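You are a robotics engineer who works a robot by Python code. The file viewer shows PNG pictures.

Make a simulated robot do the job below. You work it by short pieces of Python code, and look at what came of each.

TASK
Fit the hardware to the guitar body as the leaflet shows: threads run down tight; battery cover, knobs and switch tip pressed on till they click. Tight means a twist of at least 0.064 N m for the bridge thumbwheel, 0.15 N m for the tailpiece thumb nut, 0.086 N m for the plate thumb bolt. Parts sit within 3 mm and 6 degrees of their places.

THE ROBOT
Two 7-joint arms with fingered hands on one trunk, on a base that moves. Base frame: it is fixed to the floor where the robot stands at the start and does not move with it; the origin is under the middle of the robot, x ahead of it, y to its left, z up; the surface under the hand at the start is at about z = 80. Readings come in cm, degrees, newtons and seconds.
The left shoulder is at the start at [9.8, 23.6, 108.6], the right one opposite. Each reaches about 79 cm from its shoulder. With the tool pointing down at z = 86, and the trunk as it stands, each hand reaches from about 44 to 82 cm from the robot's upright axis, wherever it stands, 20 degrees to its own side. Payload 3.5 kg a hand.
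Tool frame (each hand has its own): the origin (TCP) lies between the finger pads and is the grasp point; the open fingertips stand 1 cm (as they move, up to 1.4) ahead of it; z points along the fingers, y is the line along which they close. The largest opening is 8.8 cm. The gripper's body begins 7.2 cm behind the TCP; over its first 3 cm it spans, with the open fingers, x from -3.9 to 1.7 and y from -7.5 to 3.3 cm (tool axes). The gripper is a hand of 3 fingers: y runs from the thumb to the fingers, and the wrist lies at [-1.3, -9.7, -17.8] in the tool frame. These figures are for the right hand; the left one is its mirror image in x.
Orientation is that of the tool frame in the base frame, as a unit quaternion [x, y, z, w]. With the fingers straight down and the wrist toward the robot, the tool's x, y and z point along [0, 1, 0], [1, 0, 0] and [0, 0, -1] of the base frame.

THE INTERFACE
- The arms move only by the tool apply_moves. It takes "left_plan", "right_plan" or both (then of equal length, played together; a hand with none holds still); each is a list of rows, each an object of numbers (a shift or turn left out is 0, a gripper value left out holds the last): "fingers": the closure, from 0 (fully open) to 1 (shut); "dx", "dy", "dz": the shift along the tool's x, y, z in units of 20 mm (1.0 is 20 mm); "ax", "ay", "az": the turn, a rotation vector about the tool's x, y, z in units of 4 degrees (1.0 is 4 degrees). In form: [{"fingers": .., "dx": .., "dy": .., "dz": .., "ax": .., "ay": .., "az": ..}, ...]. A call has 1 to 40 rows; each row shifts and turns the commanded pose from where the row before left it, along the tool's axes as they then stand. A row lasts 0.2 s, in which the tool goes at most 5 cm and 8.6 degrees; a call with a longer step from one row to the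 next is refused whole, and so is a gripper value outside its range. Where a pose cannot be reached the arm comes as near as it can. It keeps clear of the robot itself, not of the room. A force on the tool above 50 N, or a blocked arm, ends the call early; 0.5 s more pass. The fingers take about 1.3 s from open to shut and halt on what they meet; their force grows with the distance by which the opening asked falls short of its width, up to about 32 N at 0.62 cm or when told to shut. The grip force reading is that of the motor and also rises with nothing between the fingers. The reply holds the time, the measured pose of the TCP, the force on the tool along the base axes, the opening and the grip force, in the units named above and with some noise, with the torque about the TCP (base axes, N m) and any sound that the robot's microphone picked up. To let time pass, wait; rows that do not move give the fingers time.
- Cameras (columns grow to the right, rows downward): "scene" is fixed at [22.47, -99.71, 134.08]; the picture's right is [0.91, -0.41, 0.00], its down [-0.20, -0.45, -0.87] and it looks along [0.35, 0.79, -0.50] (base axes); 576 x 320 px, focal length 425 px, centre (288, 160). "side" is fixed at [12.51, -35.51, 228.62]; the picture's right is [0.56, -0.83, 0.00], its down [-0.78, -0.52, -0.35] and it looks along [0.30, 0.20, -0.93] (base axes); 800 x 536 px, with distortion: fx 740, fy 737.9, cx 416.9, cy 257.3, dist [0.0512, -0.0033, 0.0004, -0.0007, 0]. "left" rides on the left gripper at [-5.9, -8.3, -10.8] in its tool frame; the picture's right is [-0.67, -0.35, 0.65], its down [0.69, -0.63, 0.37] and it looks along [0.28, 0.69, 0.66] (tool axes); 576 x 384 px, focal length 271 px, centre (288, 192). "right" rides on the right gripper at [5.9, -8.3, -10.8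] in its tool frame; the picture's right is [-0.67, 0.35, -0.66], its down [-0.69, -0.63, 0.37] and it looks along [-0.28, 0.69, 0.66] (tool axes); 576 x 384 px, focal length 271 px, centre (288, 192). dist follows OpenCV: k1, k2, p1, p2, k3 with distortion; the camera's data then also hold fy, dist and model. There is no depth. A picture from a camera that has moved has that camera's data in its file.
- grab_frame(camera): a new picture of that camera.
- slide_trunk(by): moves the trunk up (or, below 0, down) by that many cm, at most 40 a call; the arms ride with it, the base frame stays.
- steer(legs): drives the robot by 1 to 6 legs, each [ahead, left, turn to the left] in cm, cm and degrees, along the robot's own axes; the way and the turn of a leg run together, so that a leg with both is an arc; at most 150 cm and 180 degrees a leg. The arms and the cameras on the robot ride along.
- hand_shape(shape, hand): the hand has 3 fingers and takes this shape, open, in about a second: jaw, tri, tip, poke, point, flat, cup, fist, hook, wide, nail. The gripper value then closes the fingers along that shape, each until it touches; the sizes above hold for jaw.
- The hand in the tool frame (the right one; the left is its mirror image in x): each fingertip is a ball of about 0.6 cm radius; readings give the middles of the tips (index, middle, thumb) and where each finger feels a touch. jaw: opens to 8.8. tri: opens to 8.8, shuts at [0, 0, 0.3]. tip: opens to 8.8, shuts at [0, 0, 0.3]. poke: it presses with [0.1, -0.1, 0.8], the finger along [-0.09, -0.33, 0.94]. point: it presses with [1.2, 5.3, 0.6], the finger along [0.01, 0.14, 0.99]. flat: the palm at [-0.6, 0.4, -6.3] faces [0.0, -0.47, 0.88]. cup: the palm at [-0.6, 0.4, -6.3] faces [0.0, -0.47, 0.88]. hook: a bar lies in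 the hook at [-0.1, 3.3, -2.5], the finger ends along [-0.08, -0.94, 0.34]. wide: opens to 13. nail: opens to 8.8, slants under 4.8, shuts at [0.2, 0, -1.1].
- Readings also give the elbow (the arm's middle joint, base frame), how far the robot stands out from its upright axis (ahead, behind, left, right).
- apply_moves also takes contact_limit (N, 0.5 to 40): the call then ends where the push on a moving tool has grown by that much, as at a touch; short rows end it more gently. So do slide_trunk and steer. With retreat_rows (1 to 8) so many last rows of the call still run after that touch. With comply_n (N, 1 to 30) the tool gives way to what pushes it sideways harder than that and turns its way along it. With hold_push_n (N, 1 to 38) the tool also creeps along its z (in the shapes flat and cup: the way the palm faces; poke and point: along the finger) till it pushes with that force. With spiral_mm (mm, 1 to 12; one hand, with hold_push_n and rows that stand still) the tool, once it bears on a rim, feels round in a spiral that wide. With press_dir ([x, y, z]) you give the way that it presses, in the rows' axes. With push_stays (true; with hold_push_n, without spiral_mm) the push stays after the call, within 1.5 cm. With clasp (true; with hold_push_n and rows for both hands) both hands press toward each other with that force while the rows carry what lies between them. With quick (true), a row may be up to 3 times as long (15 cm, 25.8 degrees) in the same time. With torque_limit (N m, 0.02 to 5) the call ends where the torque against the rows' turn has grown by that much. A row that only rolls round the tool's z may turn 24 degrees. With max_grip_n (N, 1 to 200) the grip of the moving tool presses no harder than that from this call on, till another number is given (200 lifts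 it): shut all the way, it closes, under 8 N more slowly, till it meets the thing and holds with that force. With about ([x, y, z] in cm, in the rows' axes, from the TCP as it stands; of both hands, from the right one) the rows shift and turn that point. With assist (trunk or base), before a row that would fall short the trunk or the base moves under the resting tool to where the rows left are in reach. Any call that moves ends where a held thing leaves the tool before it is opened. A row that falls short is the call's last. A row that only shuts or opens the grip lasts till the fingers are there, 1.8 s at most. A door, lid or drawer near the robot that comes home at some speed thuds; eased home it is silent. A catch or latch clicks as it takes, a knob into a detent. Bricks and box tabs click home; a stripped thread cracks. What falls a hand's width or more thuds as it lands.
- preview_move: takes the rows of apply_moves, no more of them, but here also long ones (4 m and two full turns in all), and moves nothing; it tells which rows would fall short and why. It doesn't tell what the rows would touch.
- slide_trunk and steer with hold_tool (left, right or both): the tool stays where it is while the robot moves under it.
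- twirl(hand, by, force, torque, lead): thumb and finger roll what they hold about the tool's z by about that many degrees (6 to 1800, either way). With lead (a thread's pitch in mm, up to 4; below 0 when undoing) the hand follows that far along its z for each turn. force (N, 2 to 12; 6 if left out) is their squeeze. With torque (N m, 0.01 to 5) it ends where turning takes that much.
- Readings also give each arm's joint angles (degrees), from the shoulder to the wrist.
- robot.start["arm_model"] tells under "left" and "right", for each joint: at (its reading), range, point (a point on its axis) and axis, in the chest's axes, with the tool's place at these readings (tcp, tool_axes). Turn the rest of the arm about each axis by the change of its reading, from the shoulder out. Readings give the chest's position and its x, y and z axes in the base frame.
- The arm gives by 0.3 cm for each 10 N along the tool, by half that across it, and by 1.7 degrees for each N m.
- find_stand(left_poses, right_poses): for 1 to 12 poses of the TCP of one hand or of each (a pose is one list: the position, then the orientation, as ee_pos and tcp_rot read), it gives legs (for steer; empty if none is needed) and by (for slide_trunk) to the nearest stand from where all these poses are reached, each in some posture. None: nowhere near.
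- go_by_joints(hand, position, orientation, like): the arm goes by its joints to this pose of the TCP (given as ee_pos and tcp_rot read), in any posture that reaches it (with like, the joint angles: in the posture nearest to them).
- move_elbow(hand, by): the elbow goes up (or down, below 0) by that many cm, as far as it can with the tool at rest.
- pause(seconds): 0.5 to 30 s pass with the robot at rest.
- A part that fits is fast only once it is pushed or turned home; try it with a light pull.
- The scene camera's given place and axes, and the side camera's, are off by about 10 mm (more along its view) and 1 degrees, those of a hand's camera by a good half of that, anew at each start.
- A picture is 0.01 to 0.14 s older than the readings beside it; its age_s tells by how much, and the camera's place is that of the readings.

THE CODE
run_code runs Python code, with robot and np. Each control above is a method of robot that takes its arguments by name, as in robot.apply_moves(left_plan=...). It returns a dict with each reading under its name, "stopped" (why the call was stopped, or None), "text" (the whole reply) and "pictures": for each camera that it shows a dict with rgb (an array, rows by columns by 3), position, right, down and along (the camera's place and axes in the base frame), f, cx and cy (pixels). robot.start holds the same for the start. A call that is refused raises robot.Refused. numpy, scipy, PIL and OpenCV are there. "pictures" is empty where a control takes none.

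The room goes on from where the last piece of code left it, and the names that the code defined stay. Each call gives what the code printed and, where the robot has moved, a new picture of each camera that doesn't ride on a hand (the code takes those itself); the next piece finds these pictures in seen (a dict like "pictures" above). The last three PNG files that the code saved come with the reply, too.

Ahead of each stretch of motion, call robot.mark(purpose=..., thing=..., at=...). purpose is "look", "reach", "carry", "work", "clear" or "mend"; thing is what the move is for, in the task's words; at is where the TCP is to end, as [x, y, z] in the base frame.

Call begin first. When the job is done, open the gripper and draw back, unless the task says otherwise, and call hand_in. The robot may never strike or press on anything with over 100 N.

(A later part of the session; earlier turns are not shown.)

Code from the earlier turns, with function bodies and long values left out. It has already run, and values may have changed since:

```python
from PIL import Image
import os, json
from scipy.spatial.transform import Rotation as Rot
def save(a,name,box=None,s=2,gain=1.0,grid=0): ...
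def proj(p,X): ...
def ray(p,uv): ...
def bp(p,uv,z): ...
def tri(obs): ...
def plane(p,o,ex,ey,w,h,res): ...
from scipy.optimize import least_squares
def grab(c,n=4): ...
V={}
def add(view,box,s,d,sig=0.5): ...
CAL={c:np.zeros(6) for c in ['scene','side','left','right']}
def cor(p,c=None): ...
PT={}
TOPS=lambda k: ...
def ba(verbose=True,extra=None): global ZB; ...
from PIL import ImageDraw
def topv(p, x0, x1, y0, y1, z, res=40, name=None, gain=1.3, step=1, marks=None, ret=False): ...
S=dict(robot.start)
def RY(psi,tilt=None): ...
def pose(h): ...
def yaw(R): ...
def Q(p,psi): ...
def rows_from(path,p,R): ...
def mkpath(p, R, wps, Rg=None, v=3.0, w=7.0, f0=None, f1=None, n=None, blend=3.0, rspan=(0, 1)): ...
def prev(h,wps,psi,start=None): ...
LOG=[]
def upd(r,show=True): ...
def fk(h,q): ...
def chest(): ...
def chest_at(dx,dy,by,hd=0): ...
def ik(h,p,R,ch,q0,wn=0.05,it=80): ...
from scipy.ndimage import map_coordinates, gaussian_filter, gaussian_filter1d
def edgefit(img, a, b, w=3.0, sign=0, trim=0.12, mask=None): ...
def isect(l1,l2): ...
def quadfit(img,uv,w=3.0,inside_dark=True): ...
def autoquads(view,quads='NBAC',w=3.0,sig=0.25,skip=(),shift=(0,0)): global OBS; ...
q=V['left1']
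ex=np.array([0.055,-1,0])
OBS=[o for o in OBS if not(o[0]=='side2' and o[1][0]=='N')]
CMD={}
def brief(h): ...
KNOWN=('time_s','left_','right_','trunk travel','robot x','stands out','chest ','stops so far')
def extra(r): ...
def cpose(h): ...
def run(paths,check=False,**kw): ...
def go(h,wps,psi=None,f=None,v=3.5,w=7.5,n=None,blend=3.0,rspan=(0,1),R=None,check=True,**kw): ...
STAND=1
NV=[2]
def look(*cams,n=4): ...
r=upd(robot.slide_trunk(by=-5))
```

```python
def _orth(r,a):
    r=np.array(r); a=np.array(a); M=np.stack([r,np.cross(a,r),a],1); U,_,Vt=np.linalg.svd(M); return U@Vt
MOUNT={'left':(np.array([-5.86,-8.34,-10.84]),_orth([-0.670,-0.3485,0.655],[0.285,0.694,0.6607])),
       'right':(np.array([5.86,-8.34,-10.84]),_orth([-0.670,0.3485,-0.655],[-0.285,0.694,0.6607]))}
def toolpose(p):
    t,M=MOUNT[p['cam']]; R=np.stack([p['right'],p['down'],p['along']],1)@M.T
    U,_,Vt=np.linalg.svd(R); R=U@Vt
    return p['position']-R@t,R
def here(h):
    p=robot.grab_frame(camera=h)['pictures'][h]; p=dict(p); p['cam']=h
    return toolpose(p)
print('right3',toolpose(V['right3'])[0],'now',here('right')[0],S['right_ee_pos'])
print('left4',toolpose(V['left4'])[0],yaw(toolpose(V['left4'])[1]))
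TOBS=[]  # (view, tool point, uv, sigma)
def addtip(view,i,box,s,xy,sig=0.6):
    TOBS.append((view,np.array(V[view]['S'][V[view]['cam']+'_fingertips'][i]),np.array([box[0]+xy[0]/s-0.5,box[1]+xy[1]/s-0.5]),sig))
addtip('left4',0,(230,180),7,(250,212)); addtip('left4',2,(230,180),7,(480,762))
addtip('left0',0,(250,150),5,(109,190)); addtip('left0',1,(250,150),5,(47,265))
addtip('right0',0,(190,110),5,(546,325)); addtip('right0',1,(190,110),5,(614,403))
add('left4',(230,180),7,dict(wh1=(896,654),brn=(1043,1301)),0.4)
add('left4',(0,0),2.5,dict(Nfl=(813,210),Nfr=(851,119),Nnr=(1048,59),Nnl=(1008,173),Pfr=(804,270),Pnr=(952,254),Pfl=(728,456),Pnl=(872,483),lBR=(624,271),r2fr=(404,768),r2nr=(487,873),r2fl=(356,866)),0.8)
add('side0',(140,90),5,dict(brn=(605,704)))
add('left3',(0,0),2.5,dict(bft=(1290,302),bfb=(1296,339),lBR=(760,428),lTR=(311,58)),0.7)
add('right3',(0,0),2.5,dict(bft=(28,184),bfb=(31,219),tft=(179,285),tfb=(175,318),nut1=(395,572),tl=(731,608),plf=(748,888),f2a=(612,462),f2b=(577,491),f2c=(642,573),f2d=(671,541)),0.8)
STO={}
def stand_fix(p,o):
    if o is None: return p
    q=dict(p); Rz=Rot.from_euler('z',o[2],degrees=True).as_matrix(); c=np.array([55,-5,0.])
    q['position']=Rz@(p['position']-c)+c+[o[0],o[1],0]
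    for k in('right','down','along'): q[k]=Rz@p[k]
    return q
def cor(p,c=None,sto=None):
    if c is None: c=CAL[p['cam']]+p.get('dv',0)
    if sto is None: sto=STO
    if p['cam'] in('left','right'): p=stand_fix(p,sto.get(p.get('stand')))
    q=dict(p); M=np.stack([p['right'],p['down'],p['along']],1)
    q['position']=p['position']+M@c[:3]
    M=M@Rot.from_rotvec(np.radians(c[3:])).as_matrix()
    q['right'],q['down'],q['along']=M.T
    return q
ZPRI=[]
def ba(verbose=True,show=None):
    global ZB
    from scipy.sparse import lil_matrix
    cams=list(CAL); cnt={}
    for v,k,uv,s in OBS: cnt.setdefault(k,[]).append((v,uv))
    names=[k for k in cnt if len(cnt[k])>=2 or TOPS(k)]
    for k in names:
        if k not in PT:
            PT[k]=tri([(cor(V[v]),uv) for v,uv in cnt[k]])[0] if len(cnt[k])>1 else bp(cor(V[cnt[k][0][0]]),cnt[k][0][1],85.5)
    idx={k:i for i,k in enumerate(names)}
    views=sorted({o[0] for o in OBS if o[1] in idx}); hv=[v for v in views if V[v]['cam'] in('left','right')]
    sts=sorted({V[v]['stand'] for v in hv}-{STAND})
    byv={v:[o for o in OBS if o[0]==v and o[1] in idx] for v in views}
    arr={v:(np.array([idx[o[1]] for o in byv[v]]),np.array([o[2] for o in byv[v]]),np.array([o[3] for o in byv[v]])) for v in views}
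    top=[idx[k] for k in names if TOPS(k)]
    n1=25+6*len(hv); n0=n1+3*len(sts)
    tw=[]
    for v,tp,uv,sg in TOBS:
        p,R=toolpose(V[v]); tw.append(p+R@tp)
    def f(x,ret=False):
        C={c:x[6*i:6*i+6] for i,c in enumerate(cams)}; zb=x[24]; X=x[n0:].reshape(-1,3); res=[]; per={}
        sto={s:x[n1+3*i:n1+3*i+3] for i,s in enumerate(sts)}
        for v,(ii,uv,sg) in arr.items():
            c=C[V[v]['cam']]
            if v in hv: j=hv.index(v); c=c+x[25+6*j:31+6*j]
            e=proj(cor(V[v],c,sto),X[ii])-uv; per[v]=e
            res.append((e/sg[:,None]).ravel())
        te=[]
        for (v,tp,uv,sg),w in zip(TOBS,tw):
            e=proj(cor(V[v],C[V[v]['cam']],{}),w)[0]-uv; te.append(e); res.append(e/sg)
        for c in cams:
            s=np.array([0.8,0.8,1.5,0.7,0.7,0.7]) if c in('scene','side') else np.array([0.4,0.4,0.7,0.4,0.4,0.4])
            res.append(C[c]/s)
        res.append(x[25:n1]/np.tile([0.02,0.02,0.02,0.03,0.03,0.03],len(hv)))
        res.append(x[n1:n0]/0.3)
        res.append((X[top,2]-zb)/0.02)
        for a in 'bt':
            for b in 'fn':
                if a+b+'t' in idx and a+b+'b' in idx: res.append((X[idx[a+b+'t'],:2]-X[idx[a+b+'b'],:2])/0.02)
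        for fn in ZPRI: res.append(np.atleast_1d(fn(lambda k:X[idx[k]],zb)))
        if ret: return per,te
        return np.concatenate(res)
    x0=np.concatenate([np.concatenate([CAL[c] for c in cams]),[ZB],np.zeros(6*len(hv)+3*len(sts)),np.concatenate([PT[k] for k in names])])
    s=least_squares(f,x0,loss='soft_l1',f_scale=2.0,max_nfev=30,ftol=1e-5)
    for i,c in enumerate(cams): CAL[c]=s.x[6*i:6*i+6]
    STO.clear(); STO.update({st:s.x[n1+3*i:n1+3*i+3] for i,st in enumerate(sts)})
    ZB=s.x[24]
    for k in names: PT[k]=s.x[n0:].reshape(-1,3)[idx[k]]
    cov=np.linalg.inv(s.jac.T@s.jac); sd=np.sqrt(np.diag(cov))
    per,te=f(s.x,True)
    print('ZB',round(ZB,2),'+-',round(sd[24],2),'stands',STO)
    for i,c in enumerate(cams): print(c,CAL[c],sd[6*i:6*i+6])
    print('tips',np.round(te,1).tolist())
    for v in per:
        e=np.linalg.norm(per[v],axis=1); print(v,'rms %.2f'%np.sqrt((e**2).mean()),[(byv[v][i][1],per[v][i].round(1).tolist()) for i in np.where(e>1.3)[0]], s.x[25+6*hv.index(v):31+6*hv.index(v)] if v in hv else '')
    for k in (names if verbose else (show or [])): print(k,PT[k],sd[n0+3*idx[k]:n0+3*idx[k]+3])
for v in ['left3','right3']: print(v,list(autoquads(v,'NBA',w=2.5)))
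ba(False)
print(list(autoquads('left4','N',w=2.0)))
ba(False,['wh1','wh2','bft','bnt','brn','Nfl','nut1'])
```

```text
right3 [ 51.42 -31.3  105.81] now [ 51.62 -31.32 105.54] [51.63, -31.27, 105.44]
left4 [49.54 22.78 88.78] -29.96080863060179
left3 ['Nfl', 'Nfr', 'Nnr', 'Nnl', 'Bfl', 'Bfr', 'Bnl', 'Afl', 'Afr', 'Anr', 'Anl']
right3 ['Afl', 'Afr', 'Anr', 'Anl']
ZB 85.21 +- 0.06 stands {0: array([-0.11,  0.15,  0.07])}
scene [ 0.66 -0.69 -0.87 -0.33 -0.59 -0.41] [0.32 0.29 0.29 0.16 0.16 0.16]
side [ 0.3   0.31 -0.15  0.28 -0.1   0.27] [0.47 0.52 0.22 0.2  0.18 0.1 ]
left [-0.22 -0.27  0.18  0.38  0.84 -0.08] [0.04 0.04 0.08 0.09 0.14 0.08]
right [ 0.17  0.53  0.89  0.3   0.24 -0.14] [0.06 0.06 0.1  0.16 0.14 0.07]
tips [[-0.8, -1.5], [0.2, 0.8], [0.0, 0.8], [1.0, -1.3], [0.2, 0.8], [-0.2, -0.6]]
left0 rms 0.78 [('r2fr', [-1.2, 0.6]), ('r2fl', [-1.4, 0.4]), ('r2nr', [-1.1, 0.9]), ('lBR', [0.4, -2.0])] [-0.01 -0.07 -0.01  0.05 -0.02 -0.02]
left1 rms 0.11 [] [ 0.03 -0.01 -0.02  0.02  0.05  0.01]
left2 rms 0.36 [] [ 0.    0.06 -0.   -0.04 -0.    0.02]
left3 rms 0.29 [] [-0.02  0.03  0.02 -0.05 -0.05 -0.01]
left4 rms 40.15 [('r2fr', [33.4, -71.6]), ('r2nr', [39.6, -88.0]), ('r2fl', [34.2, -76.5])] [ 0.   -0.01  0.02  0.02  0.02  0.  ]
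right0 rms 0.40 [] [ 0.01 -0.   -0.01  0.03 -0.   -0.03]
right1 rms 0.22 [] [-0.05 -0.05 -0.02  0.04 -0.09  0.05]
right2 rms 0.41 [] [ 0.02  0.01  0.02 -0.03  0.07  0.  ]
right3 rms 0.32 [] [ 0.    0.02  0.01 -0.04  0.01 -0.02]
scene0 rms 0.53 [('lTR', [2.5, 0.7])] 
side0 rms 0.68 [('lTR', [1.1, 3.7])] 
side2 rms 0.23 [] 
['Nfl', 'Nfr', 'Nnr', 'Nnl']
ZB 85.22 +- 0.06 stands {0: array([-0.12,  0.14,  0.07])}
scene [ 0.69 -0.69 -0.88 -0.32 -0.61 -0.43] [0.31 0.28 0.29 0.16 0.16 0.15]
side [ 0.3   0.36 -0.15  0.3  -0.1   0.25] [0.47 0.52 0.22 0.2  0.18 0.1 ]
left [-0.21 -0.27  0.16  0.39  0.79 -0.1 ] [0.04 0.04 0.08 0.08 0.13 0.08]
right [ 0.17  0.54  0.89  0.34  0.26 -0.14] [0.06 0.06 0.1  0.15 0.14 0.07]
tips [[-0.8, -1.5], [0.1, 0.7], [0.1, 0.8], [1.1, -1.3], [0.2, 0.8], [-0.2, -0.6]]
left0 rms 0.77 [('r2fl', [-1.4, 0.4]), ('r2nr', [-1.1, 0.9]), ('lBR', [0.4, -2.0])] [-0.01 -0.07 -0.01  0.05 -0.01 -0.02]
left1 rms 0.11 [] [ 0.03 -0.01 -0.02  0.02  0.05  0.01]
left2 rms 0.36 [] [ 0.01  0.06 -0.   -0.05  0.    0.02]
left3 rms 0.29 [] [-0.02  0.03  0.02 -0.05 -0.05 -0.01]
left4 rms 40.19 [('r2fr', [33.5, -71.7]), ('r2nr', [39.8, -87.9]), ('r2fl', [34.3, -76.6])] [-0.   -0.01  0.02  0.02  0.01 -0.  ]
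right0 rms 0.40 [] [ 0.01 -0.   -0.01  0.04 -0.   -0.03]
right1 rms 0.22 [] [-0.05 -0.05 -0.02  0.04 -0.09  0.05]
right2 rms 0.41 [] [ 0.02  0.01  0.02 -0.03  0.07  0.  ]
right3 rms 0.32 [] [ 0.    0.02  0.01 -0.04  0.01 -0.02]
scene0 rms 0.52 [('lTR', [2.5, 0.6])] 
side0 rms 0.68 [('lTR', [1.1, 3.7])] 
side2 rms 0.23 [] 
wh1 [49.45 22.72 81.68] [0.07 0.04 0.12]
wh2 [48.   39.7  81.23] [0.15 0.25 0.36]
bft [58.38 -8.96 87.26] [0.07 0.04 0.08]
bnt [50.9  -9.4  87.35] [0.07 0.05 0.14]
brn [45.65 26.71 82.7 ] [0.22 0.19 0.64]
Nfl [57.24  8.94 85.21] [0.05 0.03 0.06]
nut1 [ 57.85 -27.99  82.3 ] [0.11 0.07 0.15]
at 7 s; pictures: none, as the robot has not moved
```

```python
OBS=[o for o in OBS if not(o[0]=='left4' and o[1].startswith('r2')) and not(o[0]=='side0' and o[1]=='lTR')]
add('left4',(0,0),2.5,dict(r1fr=(404,768),r1nr=(487,873),r1fl=(356,866)),0.8)
add('left3',(0,0),2.5,dict(r1fr=(470,790),r1fl=(422,836),r1nr=(491,945),r2nr=(597,828),r2nl=(537,885)),0.8)
add('left2',(0,0),2.5,dict(r1fr=(527,796),r1fl=(483,838),r1nr=(559,931),r2nr=(657,836),r2nl=(603,884)),0.8)
add('side0',(140,90),5,dict(r1fl=(686,99),r1fr=(778,148),r1nl=(574,245)),0.6)
ba(False,['wh1','wh2','bft','bnt','brn','Nfl','nut1','r1fr','r2fr'])
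def circ3(c,r,n=40,R=np.eye(3)):
    t=np.linspace(0,2*np.pi,n); return np.asarray(c)+r*np.stack([np.cos(t),np.sin(t),0*t],1)@R.T
def ball(q,c,r=0.6):
    d=c-q['position']; d/=np.linalg.norm(d); a=np.cross(d,q['down']); a/=np.linalg.norm(a); b=np.cross(d,a)
    return circ3(c,r,40,np.stack([a,b,d],1))
def over(view,name,box=None,s=6,curves=(),tips=True,gain=1.5,grid=10,pts=()):
    p=V[view]; q=cor(p); curves=list(curves)
    if box is None: box=(0,0,p['rgb'].shape[1],p['rgb'].shape[0])
    save(p,name,box,s,gain,grid); im=Image.open(name); d=ImageDraw.Draw(im)
    tf=lambda uv:[((u+0.5-box[0])*s,(v+0.5-box[1])*s) for u,v in uv]
    if tips and p['cam'] in('left','right'):
        tp,R=toolpose(p); q0=cor(p,None,{})
        for t in p['S'][p['cam']+'_fingertips']:
            for x,y in tf(proj(q0,ball(q0,tp+R@np.array(t)))): d.ellipse([x-1,y-1,x+1,y+1],fill=(0,255,0))
    for c in curves:
        if len(c)>20:
            for x,y in tf(proj(q,c)): d.ellipse([x-1,y-1,x+1,y+1],fill=(255,0,255))
        else: d.line(tf(proj(q,c)),fill=(255,0,255))
    for c in pts:
        x,y=tf(proj(q,c))[0]; d.line([(x-6,y),(x+6,y)],fill=(0,255,255)); d.line([(x,y-6),(x,y+6)],fill=(0,255,255))
    im.save(name)
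over('left4','a.png',(235,185,390,310),9,[circ3(PT['wh1'],1.1),circ3(PT['wh1'],0.25),circ3(PT['wh1']-[0,0,0.5],1.1)])
over('left0','b.png',(235,165,300,225),12)
over('right0','c.png',(275,155,340,210),12)
print('mat',bp(cor(V['left4']),(230+1085/7-.5,180+247/7-.5),80.8),bp(cor(V['left4']),(230+900/7-.5,180+100/7-.5),ZB))
q=cor(V['left4']); t=bp(q,(230+900/7-.5,180+100/7-.5),ZB)
for dz in (4.0,4.2,4.4,4.5,4.6): print(dz,proj(q,t-[0,0,dz]),(230+1085/7-.5,180+247/7-.5))
```

```text
ZB 85.27 +- 0.06 stands {0: array([-0.12,  0.13,  0.02])}
scene [ 0.64 -0.73 -0.84 -0.32 -0.61 -0.46] [0.31 0.28 0.29 0.16 0.16 0.15]
side [ 0.03 -0.19 -0.13  0.08 -0.    0.26] [0.43 0.48 0.21 0.18 0.16 0.1 ]
left [-0.18 -0.29  0.06  0.38  0.72 -0.03] [0.04 0.04 0.07 0.08 0.12 0.08]
right [ 0.16  0.54  0.84  0.32  0.29 -0.18] [0.06 0.06 0.1  0.15 0.14 0.07]
tips [[-0.7, -1.3], [-0.1, 0.4], [0.1, 1.1], [1.2, -1.0], [0.2, 0.8], [-0.3, -0.6]]
left0 rms 0.47 [('lBR', [0.3, -1.9])] [-0.   -0.06 -0.    0.07 -0.   -0.02]
left1 rms 0.08 [] [ 0.03 -0.01 -0.02  0.02  0.05  0.  ]
left2 rms 0.55 [('r1nr', [0.2, 1.8])] [ 0.01  0.05  0.   -0.04  0.01  0.02]
left3 rms 0.58 [('r1fr', [-1.4, -0.2]), ('r1nr', [0.1, -1.4])] [-0.02  0.02  0.02 -0.04 -0.05  0.  ]
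left4 rms 0.40 [] [-0.02 -0.01 -0.    0.01 -0.01 -0.01]
right0 rms 0.40 [] [ 0.01 -0.   -0.01  0.04 -0.   -0.03]
right1 rms 0.22 [] [-0.05 -0.05 -0.02  0.04 -0.1   0.05]
right2 rms 0.42 [] [ 0.02  0.01  0.02 -0.03  0.07  0.  ]
right3 rms 0.33 [] [ 0.    0.02  0.01 -0.04  0.01 -0.01]
scene0 rms 0.37 [] 
side0 rms 0.22 [] 
side2 rms 0.24 [] 
wh1 [49.45 22.74 81.64] [0.07 0.04 0.12]
wh2 [47.94 39.57 81.29] [0.15 0.25 0.36]
bft [58.32 -8.98 87.31] [0.07 0.04 0.08]
bnt [50.85 -9.41 87.4 ] [0.07 0.05 0.14]
brn [45.74 26.86 82.34] [0.22 0.19 0.63]
Nfl [57.2   8.92 85.26] [0.05 0.03 0.06]
nut1 [ 57.79 -28.01  82.36] [0.11 0.07 0.14]
r1fr [71.91 37.35 82.02] [0.16 0.14 0.18]
r2fr [72.6  27.49 81.99] [0.29 0.2  0.43]
mat [49.62 17.99 80.8 ] [49.46 18.03 85.27]
4.0 [[383.68 213.79]] (384.5, 214.78571428571428)
4.2 [[384.78 214.65]] (384.5, 214.78571428571428)
4.4 [[385.87 215.5 ]] (384.5, 214.78571428571428)
4.5 [[386.41 215.92]] (384.5, 214.78571428571428)
4.6 [[386.94 216.34]] (384.5, 214.78571428571428)
at 7 s; pictures: a.png, b.png, c.png
```

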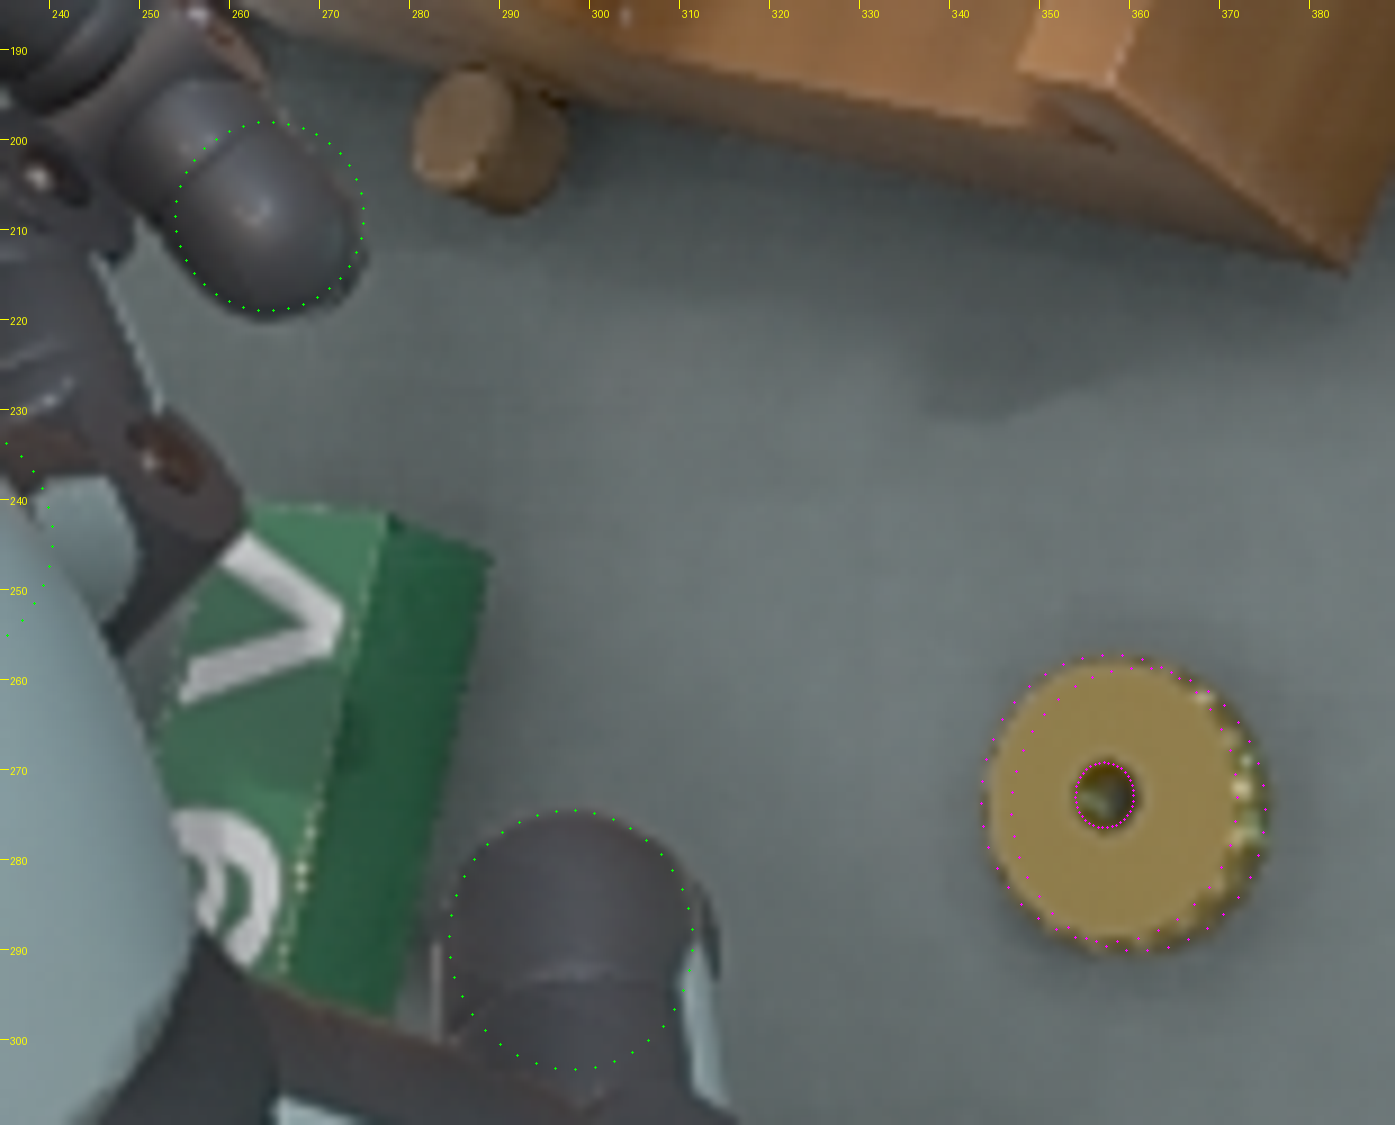

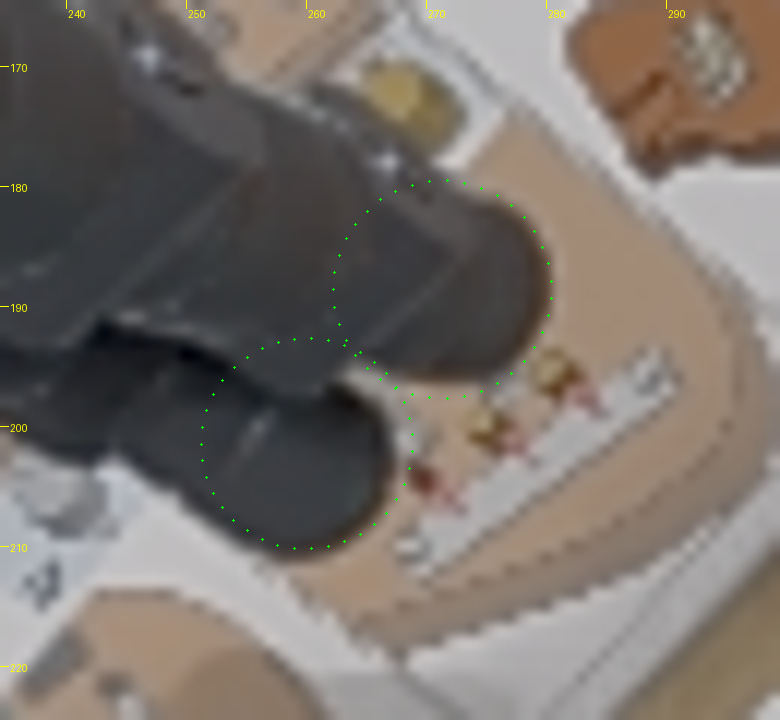

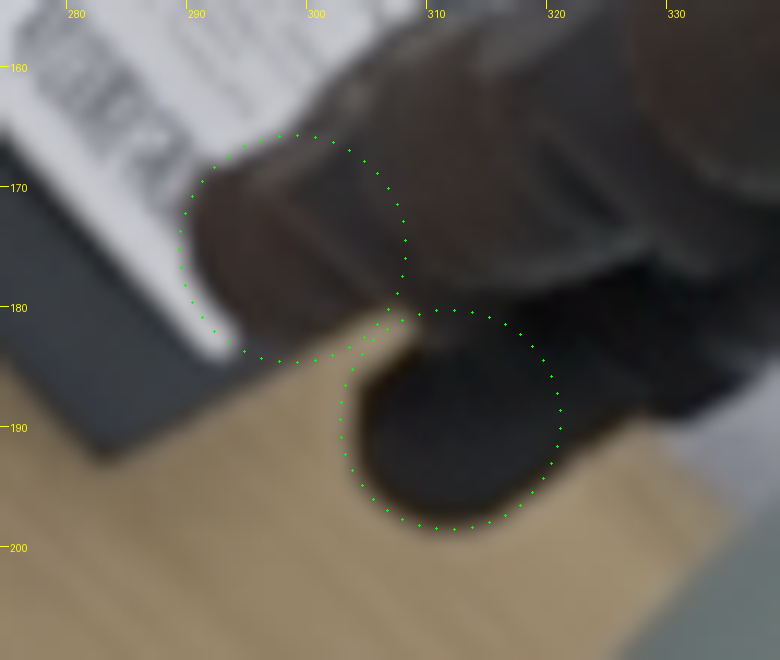

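```python
ZM=81.05
def cpose(h): return here(h)
def brief(h):
    p,R=here(h)
    print(h,'t=%.1f'%S['time_s'],'pos',p,'(read',S[h+'_ee_pos'],') yaw %.1f'%yaw(R),'tilt',np.degrees(R[:2,2]).round(1),'F',S[h+'_contact_force'],'T',S[h+'_wrist_torque'],'w',S[h+'_gripper_width'],'grip',S[h+'_finger_force'],'tips',S[h+'_fingertips'],'q',np.round(S[h+'_joint angles']).astype(int).tolist(),'el',np.round(S[h+'_elbow']).tolist())
def rows(h,rs,**kw):
    r=upd(robot.apply_moves(**{h+'_plan':rs},**kw)); brief(h); extra(r); return r
def tcp_for(pt,psi,off):  # TCP so that the tool point off lies at pt
    return np.asarray(pt,float)-RY(psi)@np.asarray(off,float)
t=tcp_for([49.45,22.74,0],-30,[-0.1,0,0])
go('left',[t[0],t[1],81.6],-30,f=0.63,v=2.0)
a=look('left')
over(a,'a.png',(220,170,380,330),8,[circ3(PT['wh1'],1.1),circ3(PT['wh1'],0.25)])
print(here('right')[0])
```

```text
left t=9.0 pos [49.6  22.72 81.66] (read [49.49, 22.76, 81.66] ) yaw -30.1 tilt [-0.4  0.3] F [-0.2, -0.4, 0.4] T [-0.01, 0.03, 0.02] w 3.22 grip 0.1 tips [[-0.07, 2.25, -1.0], [0.84, -0.29, -3.96], [-0.08, -2.32, -1.14]] q [75, 118, -71, 128, 111, -35, 7] el [17.0, 39.0, 111.0]
  >> left joints allow a turn about the tool's z of: [70.0, 0.0]
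views ['left5']
[ 51.66 -31.31 105.52]
at 9 s; pictures: scene, side, a.png
```

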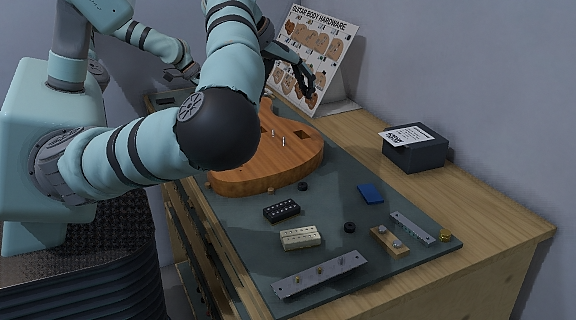

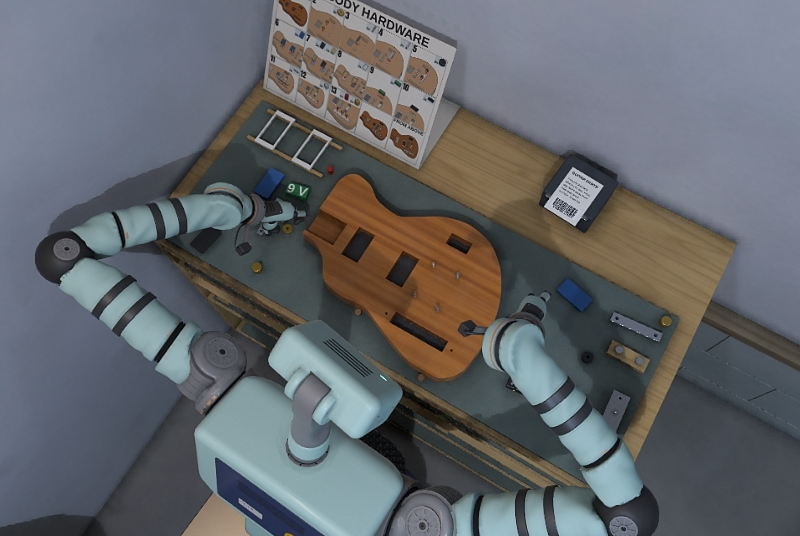

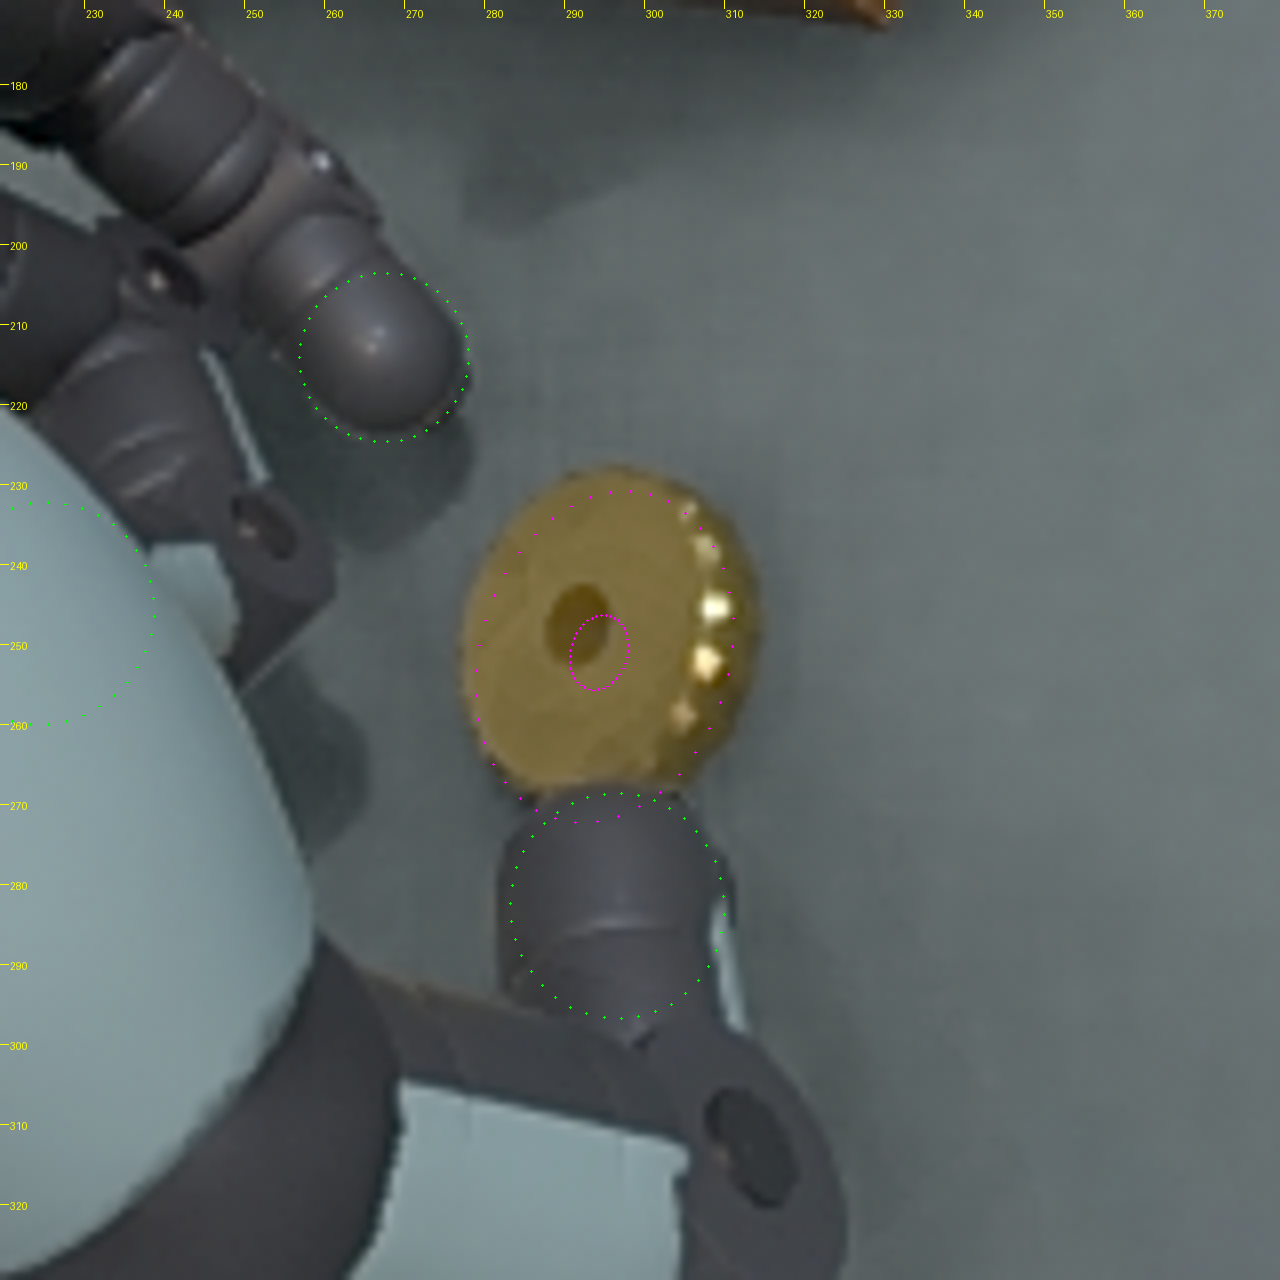

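```python
def px(box,s,x,y): return np.array([box[0]+x/s-0.5,box[1]+y/s-0.5])
u=px((220,170),8,577,624)
q=cor(V['left5']); tp,R=toolpose(V['left5'])
for z in(81.5,81.6,81.7,81.8,81.9): w=bp(q,u,z); print(z,w,R.T@(w-tp))
print(tri([(q,u),(cor(V['left4']),px((230,180),7,896,654))]))
OBS.append(('left5','wh1',u,0.4)); addtip('left5',0,(220,170),8,(383,352)); addtip('left5',2,(220,170),8,(612,898))
save(V['left5'],'a.png',None,2.5,1.4,20)
```

```text
81.5 [49.86 22.66 81.5 ] [0.08 0.25 0.16]
81.6 [49.77 22.65 81.6 ] [0.03 0.18 0.06]
81.7 [49.68 22.64 81.7 ] [-0.03  0.1  -0.04]
81.8 [49.59 22.63 81.8 ] [-0.08  0.03 -0.14]
81.9 [49.5  22.62 81.9 ] [-0.13 -0.05 -0.24]
(array([49.  , 22.63, 82.44]), [array([-0.4,  1.2]), array([ 0.3, -0.9])])
at 9 s; pictures: a.png
```

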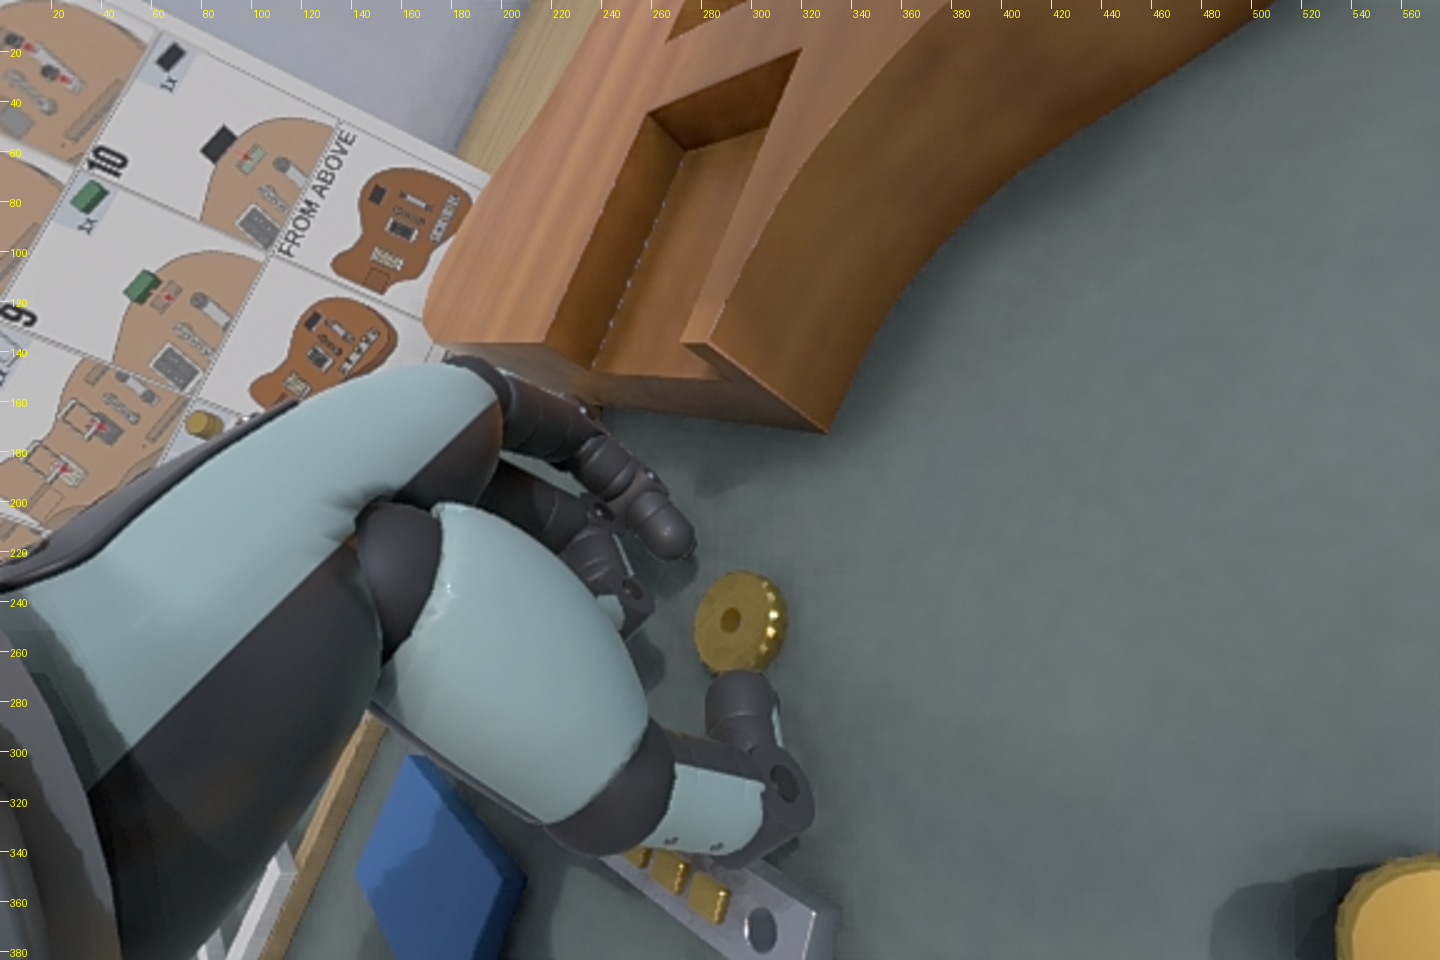

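```python
r=rows('left',[{}]*5,hold_push_n=3); print(r['text'])
a=look('left')
over(a,'a.png',(220,170,380,330),6)
```

```text
left t=10.2 pos [49.56 22.61 81.2 ] (read [49.49, 22.72, 81.19] ) yaw -30.0 tilt [-0.3  0.2] F [0.0, -0.1, 0.8] T [-0.03, -0.04, -0.02] w 3.22 grip 0.1 tips [[-0.07, 2.25, -1.0], [0.84, -0.29, -3.96], [-0.08, -2.32, -1.14]] q [74, 118, -71, 128, 110, -34, 7] el [17.0, 39.0, 110.0]
  >> left_mean force: [0.01, 0.1, 0.16]
  >> right_mean force: [0.1, -0.04, -0.01]
  >> left joints allow a turn about the tool's z of: [80.0, 0.0]
time_s: 10.2
left_ee_pos: [49.49, 22.72, 81.19]
left_tcp_rot: [0.866, 0.5, -0.002, -0.003]
left_contact_force: [0.0, -0.1, 0.8]
left_mean force: [0.01, 0.1, 0.16]
left_wrist_torque: [-0.03, -0.04, -0.02]
left_gripper_width: 3.22
left_finger_force: 0.1
left_shape: nail
left_fingertips: [[-0.07, 2.25, -1.0], [0.84, -0.29, -3.96], [-0.08, -2.32, -1.14]]
left_joint angles: [74.3, 118.0, -70.9, 127.7, 109.9, -34.0, 7.2]
left_elbow: [17.13, 38.72, 110.35]
right_ee_pos: [51.66, -31.27, 105.41]
right_tcp_rot: [0.707, 0.707, -0.004, -0.007]
right_contact_force: [0.7, -0.3, -0.3]
right_mean force: [0.1, -0.04, -0.01]
right_wrist_torque: [-0.01, 0.02, 0.01]
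right_gripper_width: 8.77
right_finger_force: 0.1
right_shape: jaw
right_fingertips: [[0.48, 4.88, 0.22], [-0.88, 5.0, 0.32], [0.0, -5.08, 0.11]]
right_joint angles: [128.4, 82.6, -64.3, 121.2, -124.2, 114.4, -148.7]
right_elbow: [32.27, -58.2, 114.18]
left joints allow a turn about the tool's z of: [80.0, 0.0]
trunk travel left (down, up): [-9.5, 35.9]
robot x, y, heading: [2.83, -13.16, -0.1]
stands out: [55.0, 25.0, 59.3, 51.4]
chest position: [10.39, -12.96, 100.23]
chest axes: [[0.9419, 0.0003, -0.336], [-0.0005, 1.0, -0.0006], [0.336, 0.0007, 0.9419]]
stops so far: 1
views ['left6']
at 10 s; pictures: scene, side, a.png
```

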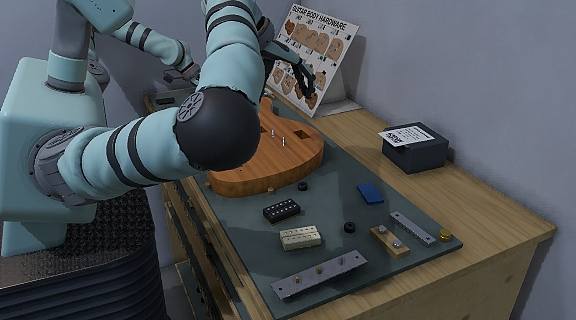

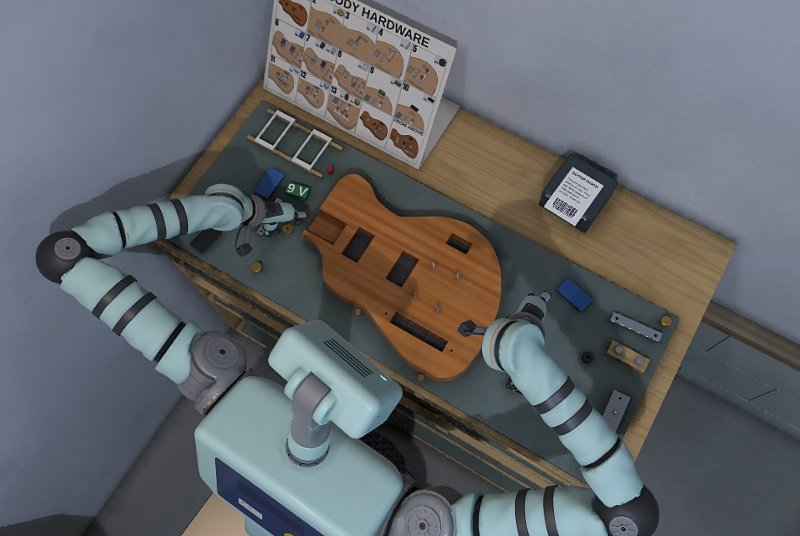

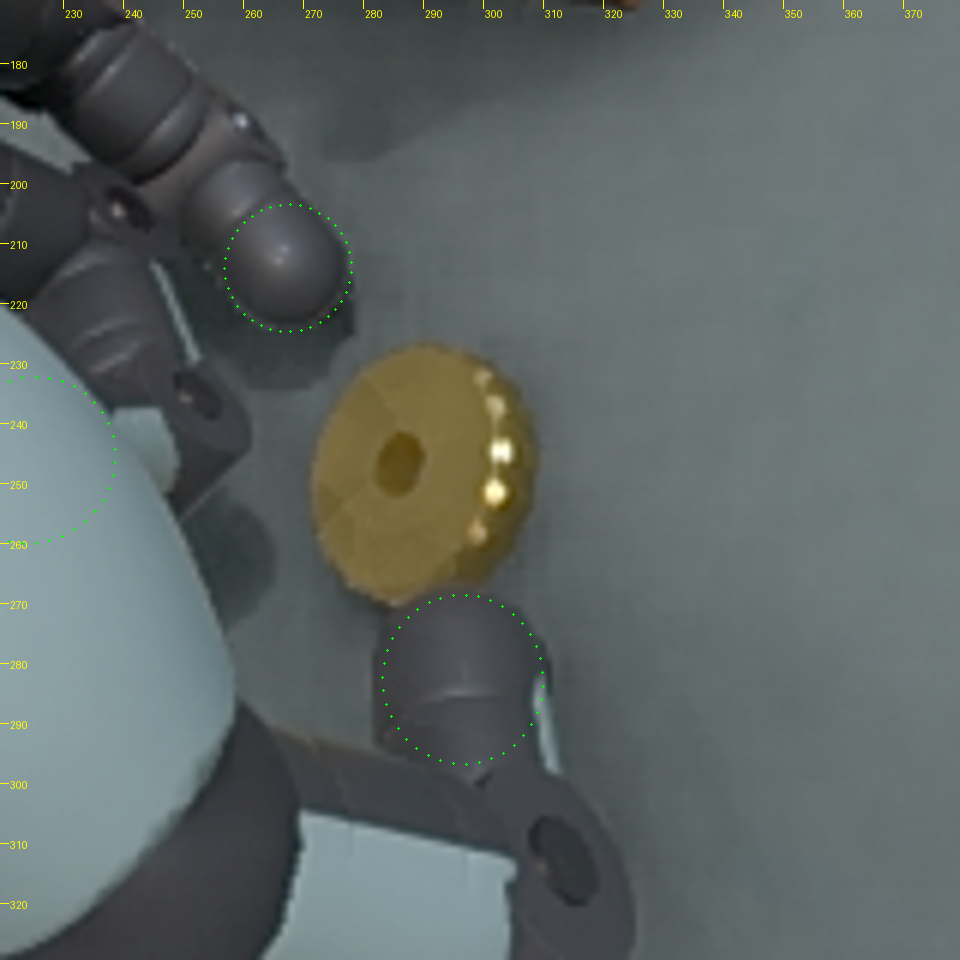

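```python
u=px((220,170),6,400,464); q=cor(V['left6']); tp,R=toolpose(V['left6'])
for z in(81.6,81.7): w=bp(q,u,z); print(z,w,R.T@(w-tp))
OBS.append(('left6','wh1',u,0.4))
r=rows('left',[dict(dz=0.1),dict(dz=0.1)]+[{}]*5,hold_push_n=3)
a=look('left')
over(a,'a.png',(220,170,380,330),6)
```

```text
81.6 [49.68 22.6  81.6 ] [ 0.06  0.11 -0.4 ]
81.7 [49.59 22.59 81.7 ] [ 0.    0.03 -0.5 ]
left t=11.8 pos [49.53 22.63 80.79] (read [49.58, 22.65, 80.72] ) yaw -29.9 tilt [-0.3  0.2] F [0.6, 0.9, 3.9] T [-0.06, -0.06, -0.02] w 3.25 grip 0.1 tips [[-0.18, 2.2, -1.06], [0.84, -0.29, -3.96], [-0.08, -2.32, -1.14]] q [74, 118, -71, 128, 108, -33, 8] el [17.0, 39.0, 110.0]
  >> left_mean force: [1.01, 0.29, 3.94]
  >> left_touch: [[-0.37, 1.85, -0.52], -, -]
  >> right_mean force: [-0.23, 0.06, 0.03]
  >> left joints allow a turn about the tool's z of: [80.0, 0.0]
views ['left7']
at 12 s; pictures: scene, side, a.png
```

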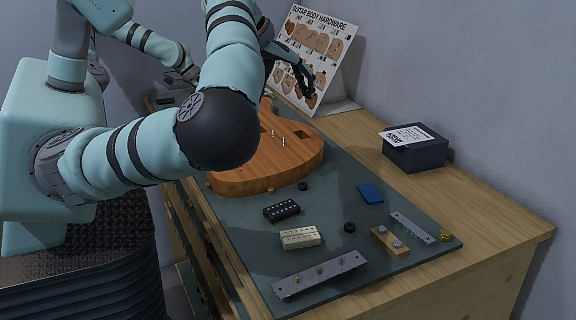

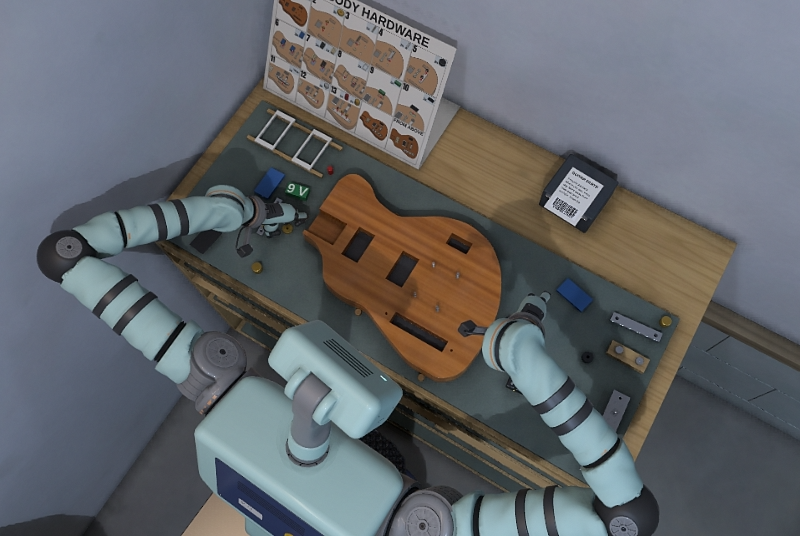

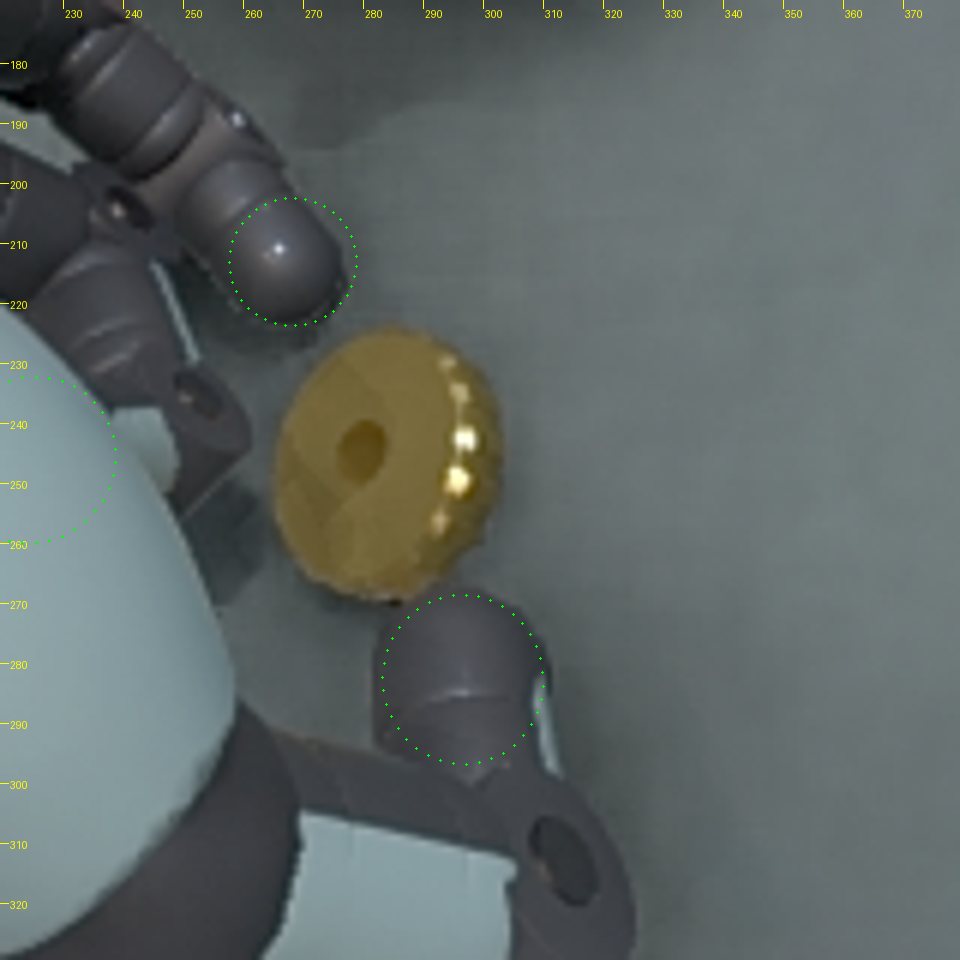

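```python
OBS.append(('left7','wh1',px((220,170),6,363,451),0.4))
r=rows('left',[dict(fingers=1.0)],hold_push_n=3,max_grip_n=6)
a=look('left')
over(a,'a.png',(220,170,380,330),6)
```

```text
left t=13.3 pos [49.54 22.65 80.77] (read [49.58, 22.67, 80.71] ) yaw -30.0 tilt [-0.4  0.3] F [1.1, 1.0, 1.1] T [-0.03, 0.03, 0.01] w 1.79 grip 6.1 tips [[-0.24, 1.41, -1.1], [0.71, -0.3, -4.41], [-0.21, -1.63, -1.13]] q [74, 118, -71, 128, 109, -33, 8] el [17.0, 39.0, 110.0]
  >> left_touch: [[-0.03, 0.99, -0.82], -, [-0.34, -1.15, -1.03]]
  >> left joints allow a turn about the tool's z of: [80.0, 0.0]
views ['left8']
at 13 s; pictures: scene, side, a.png
```

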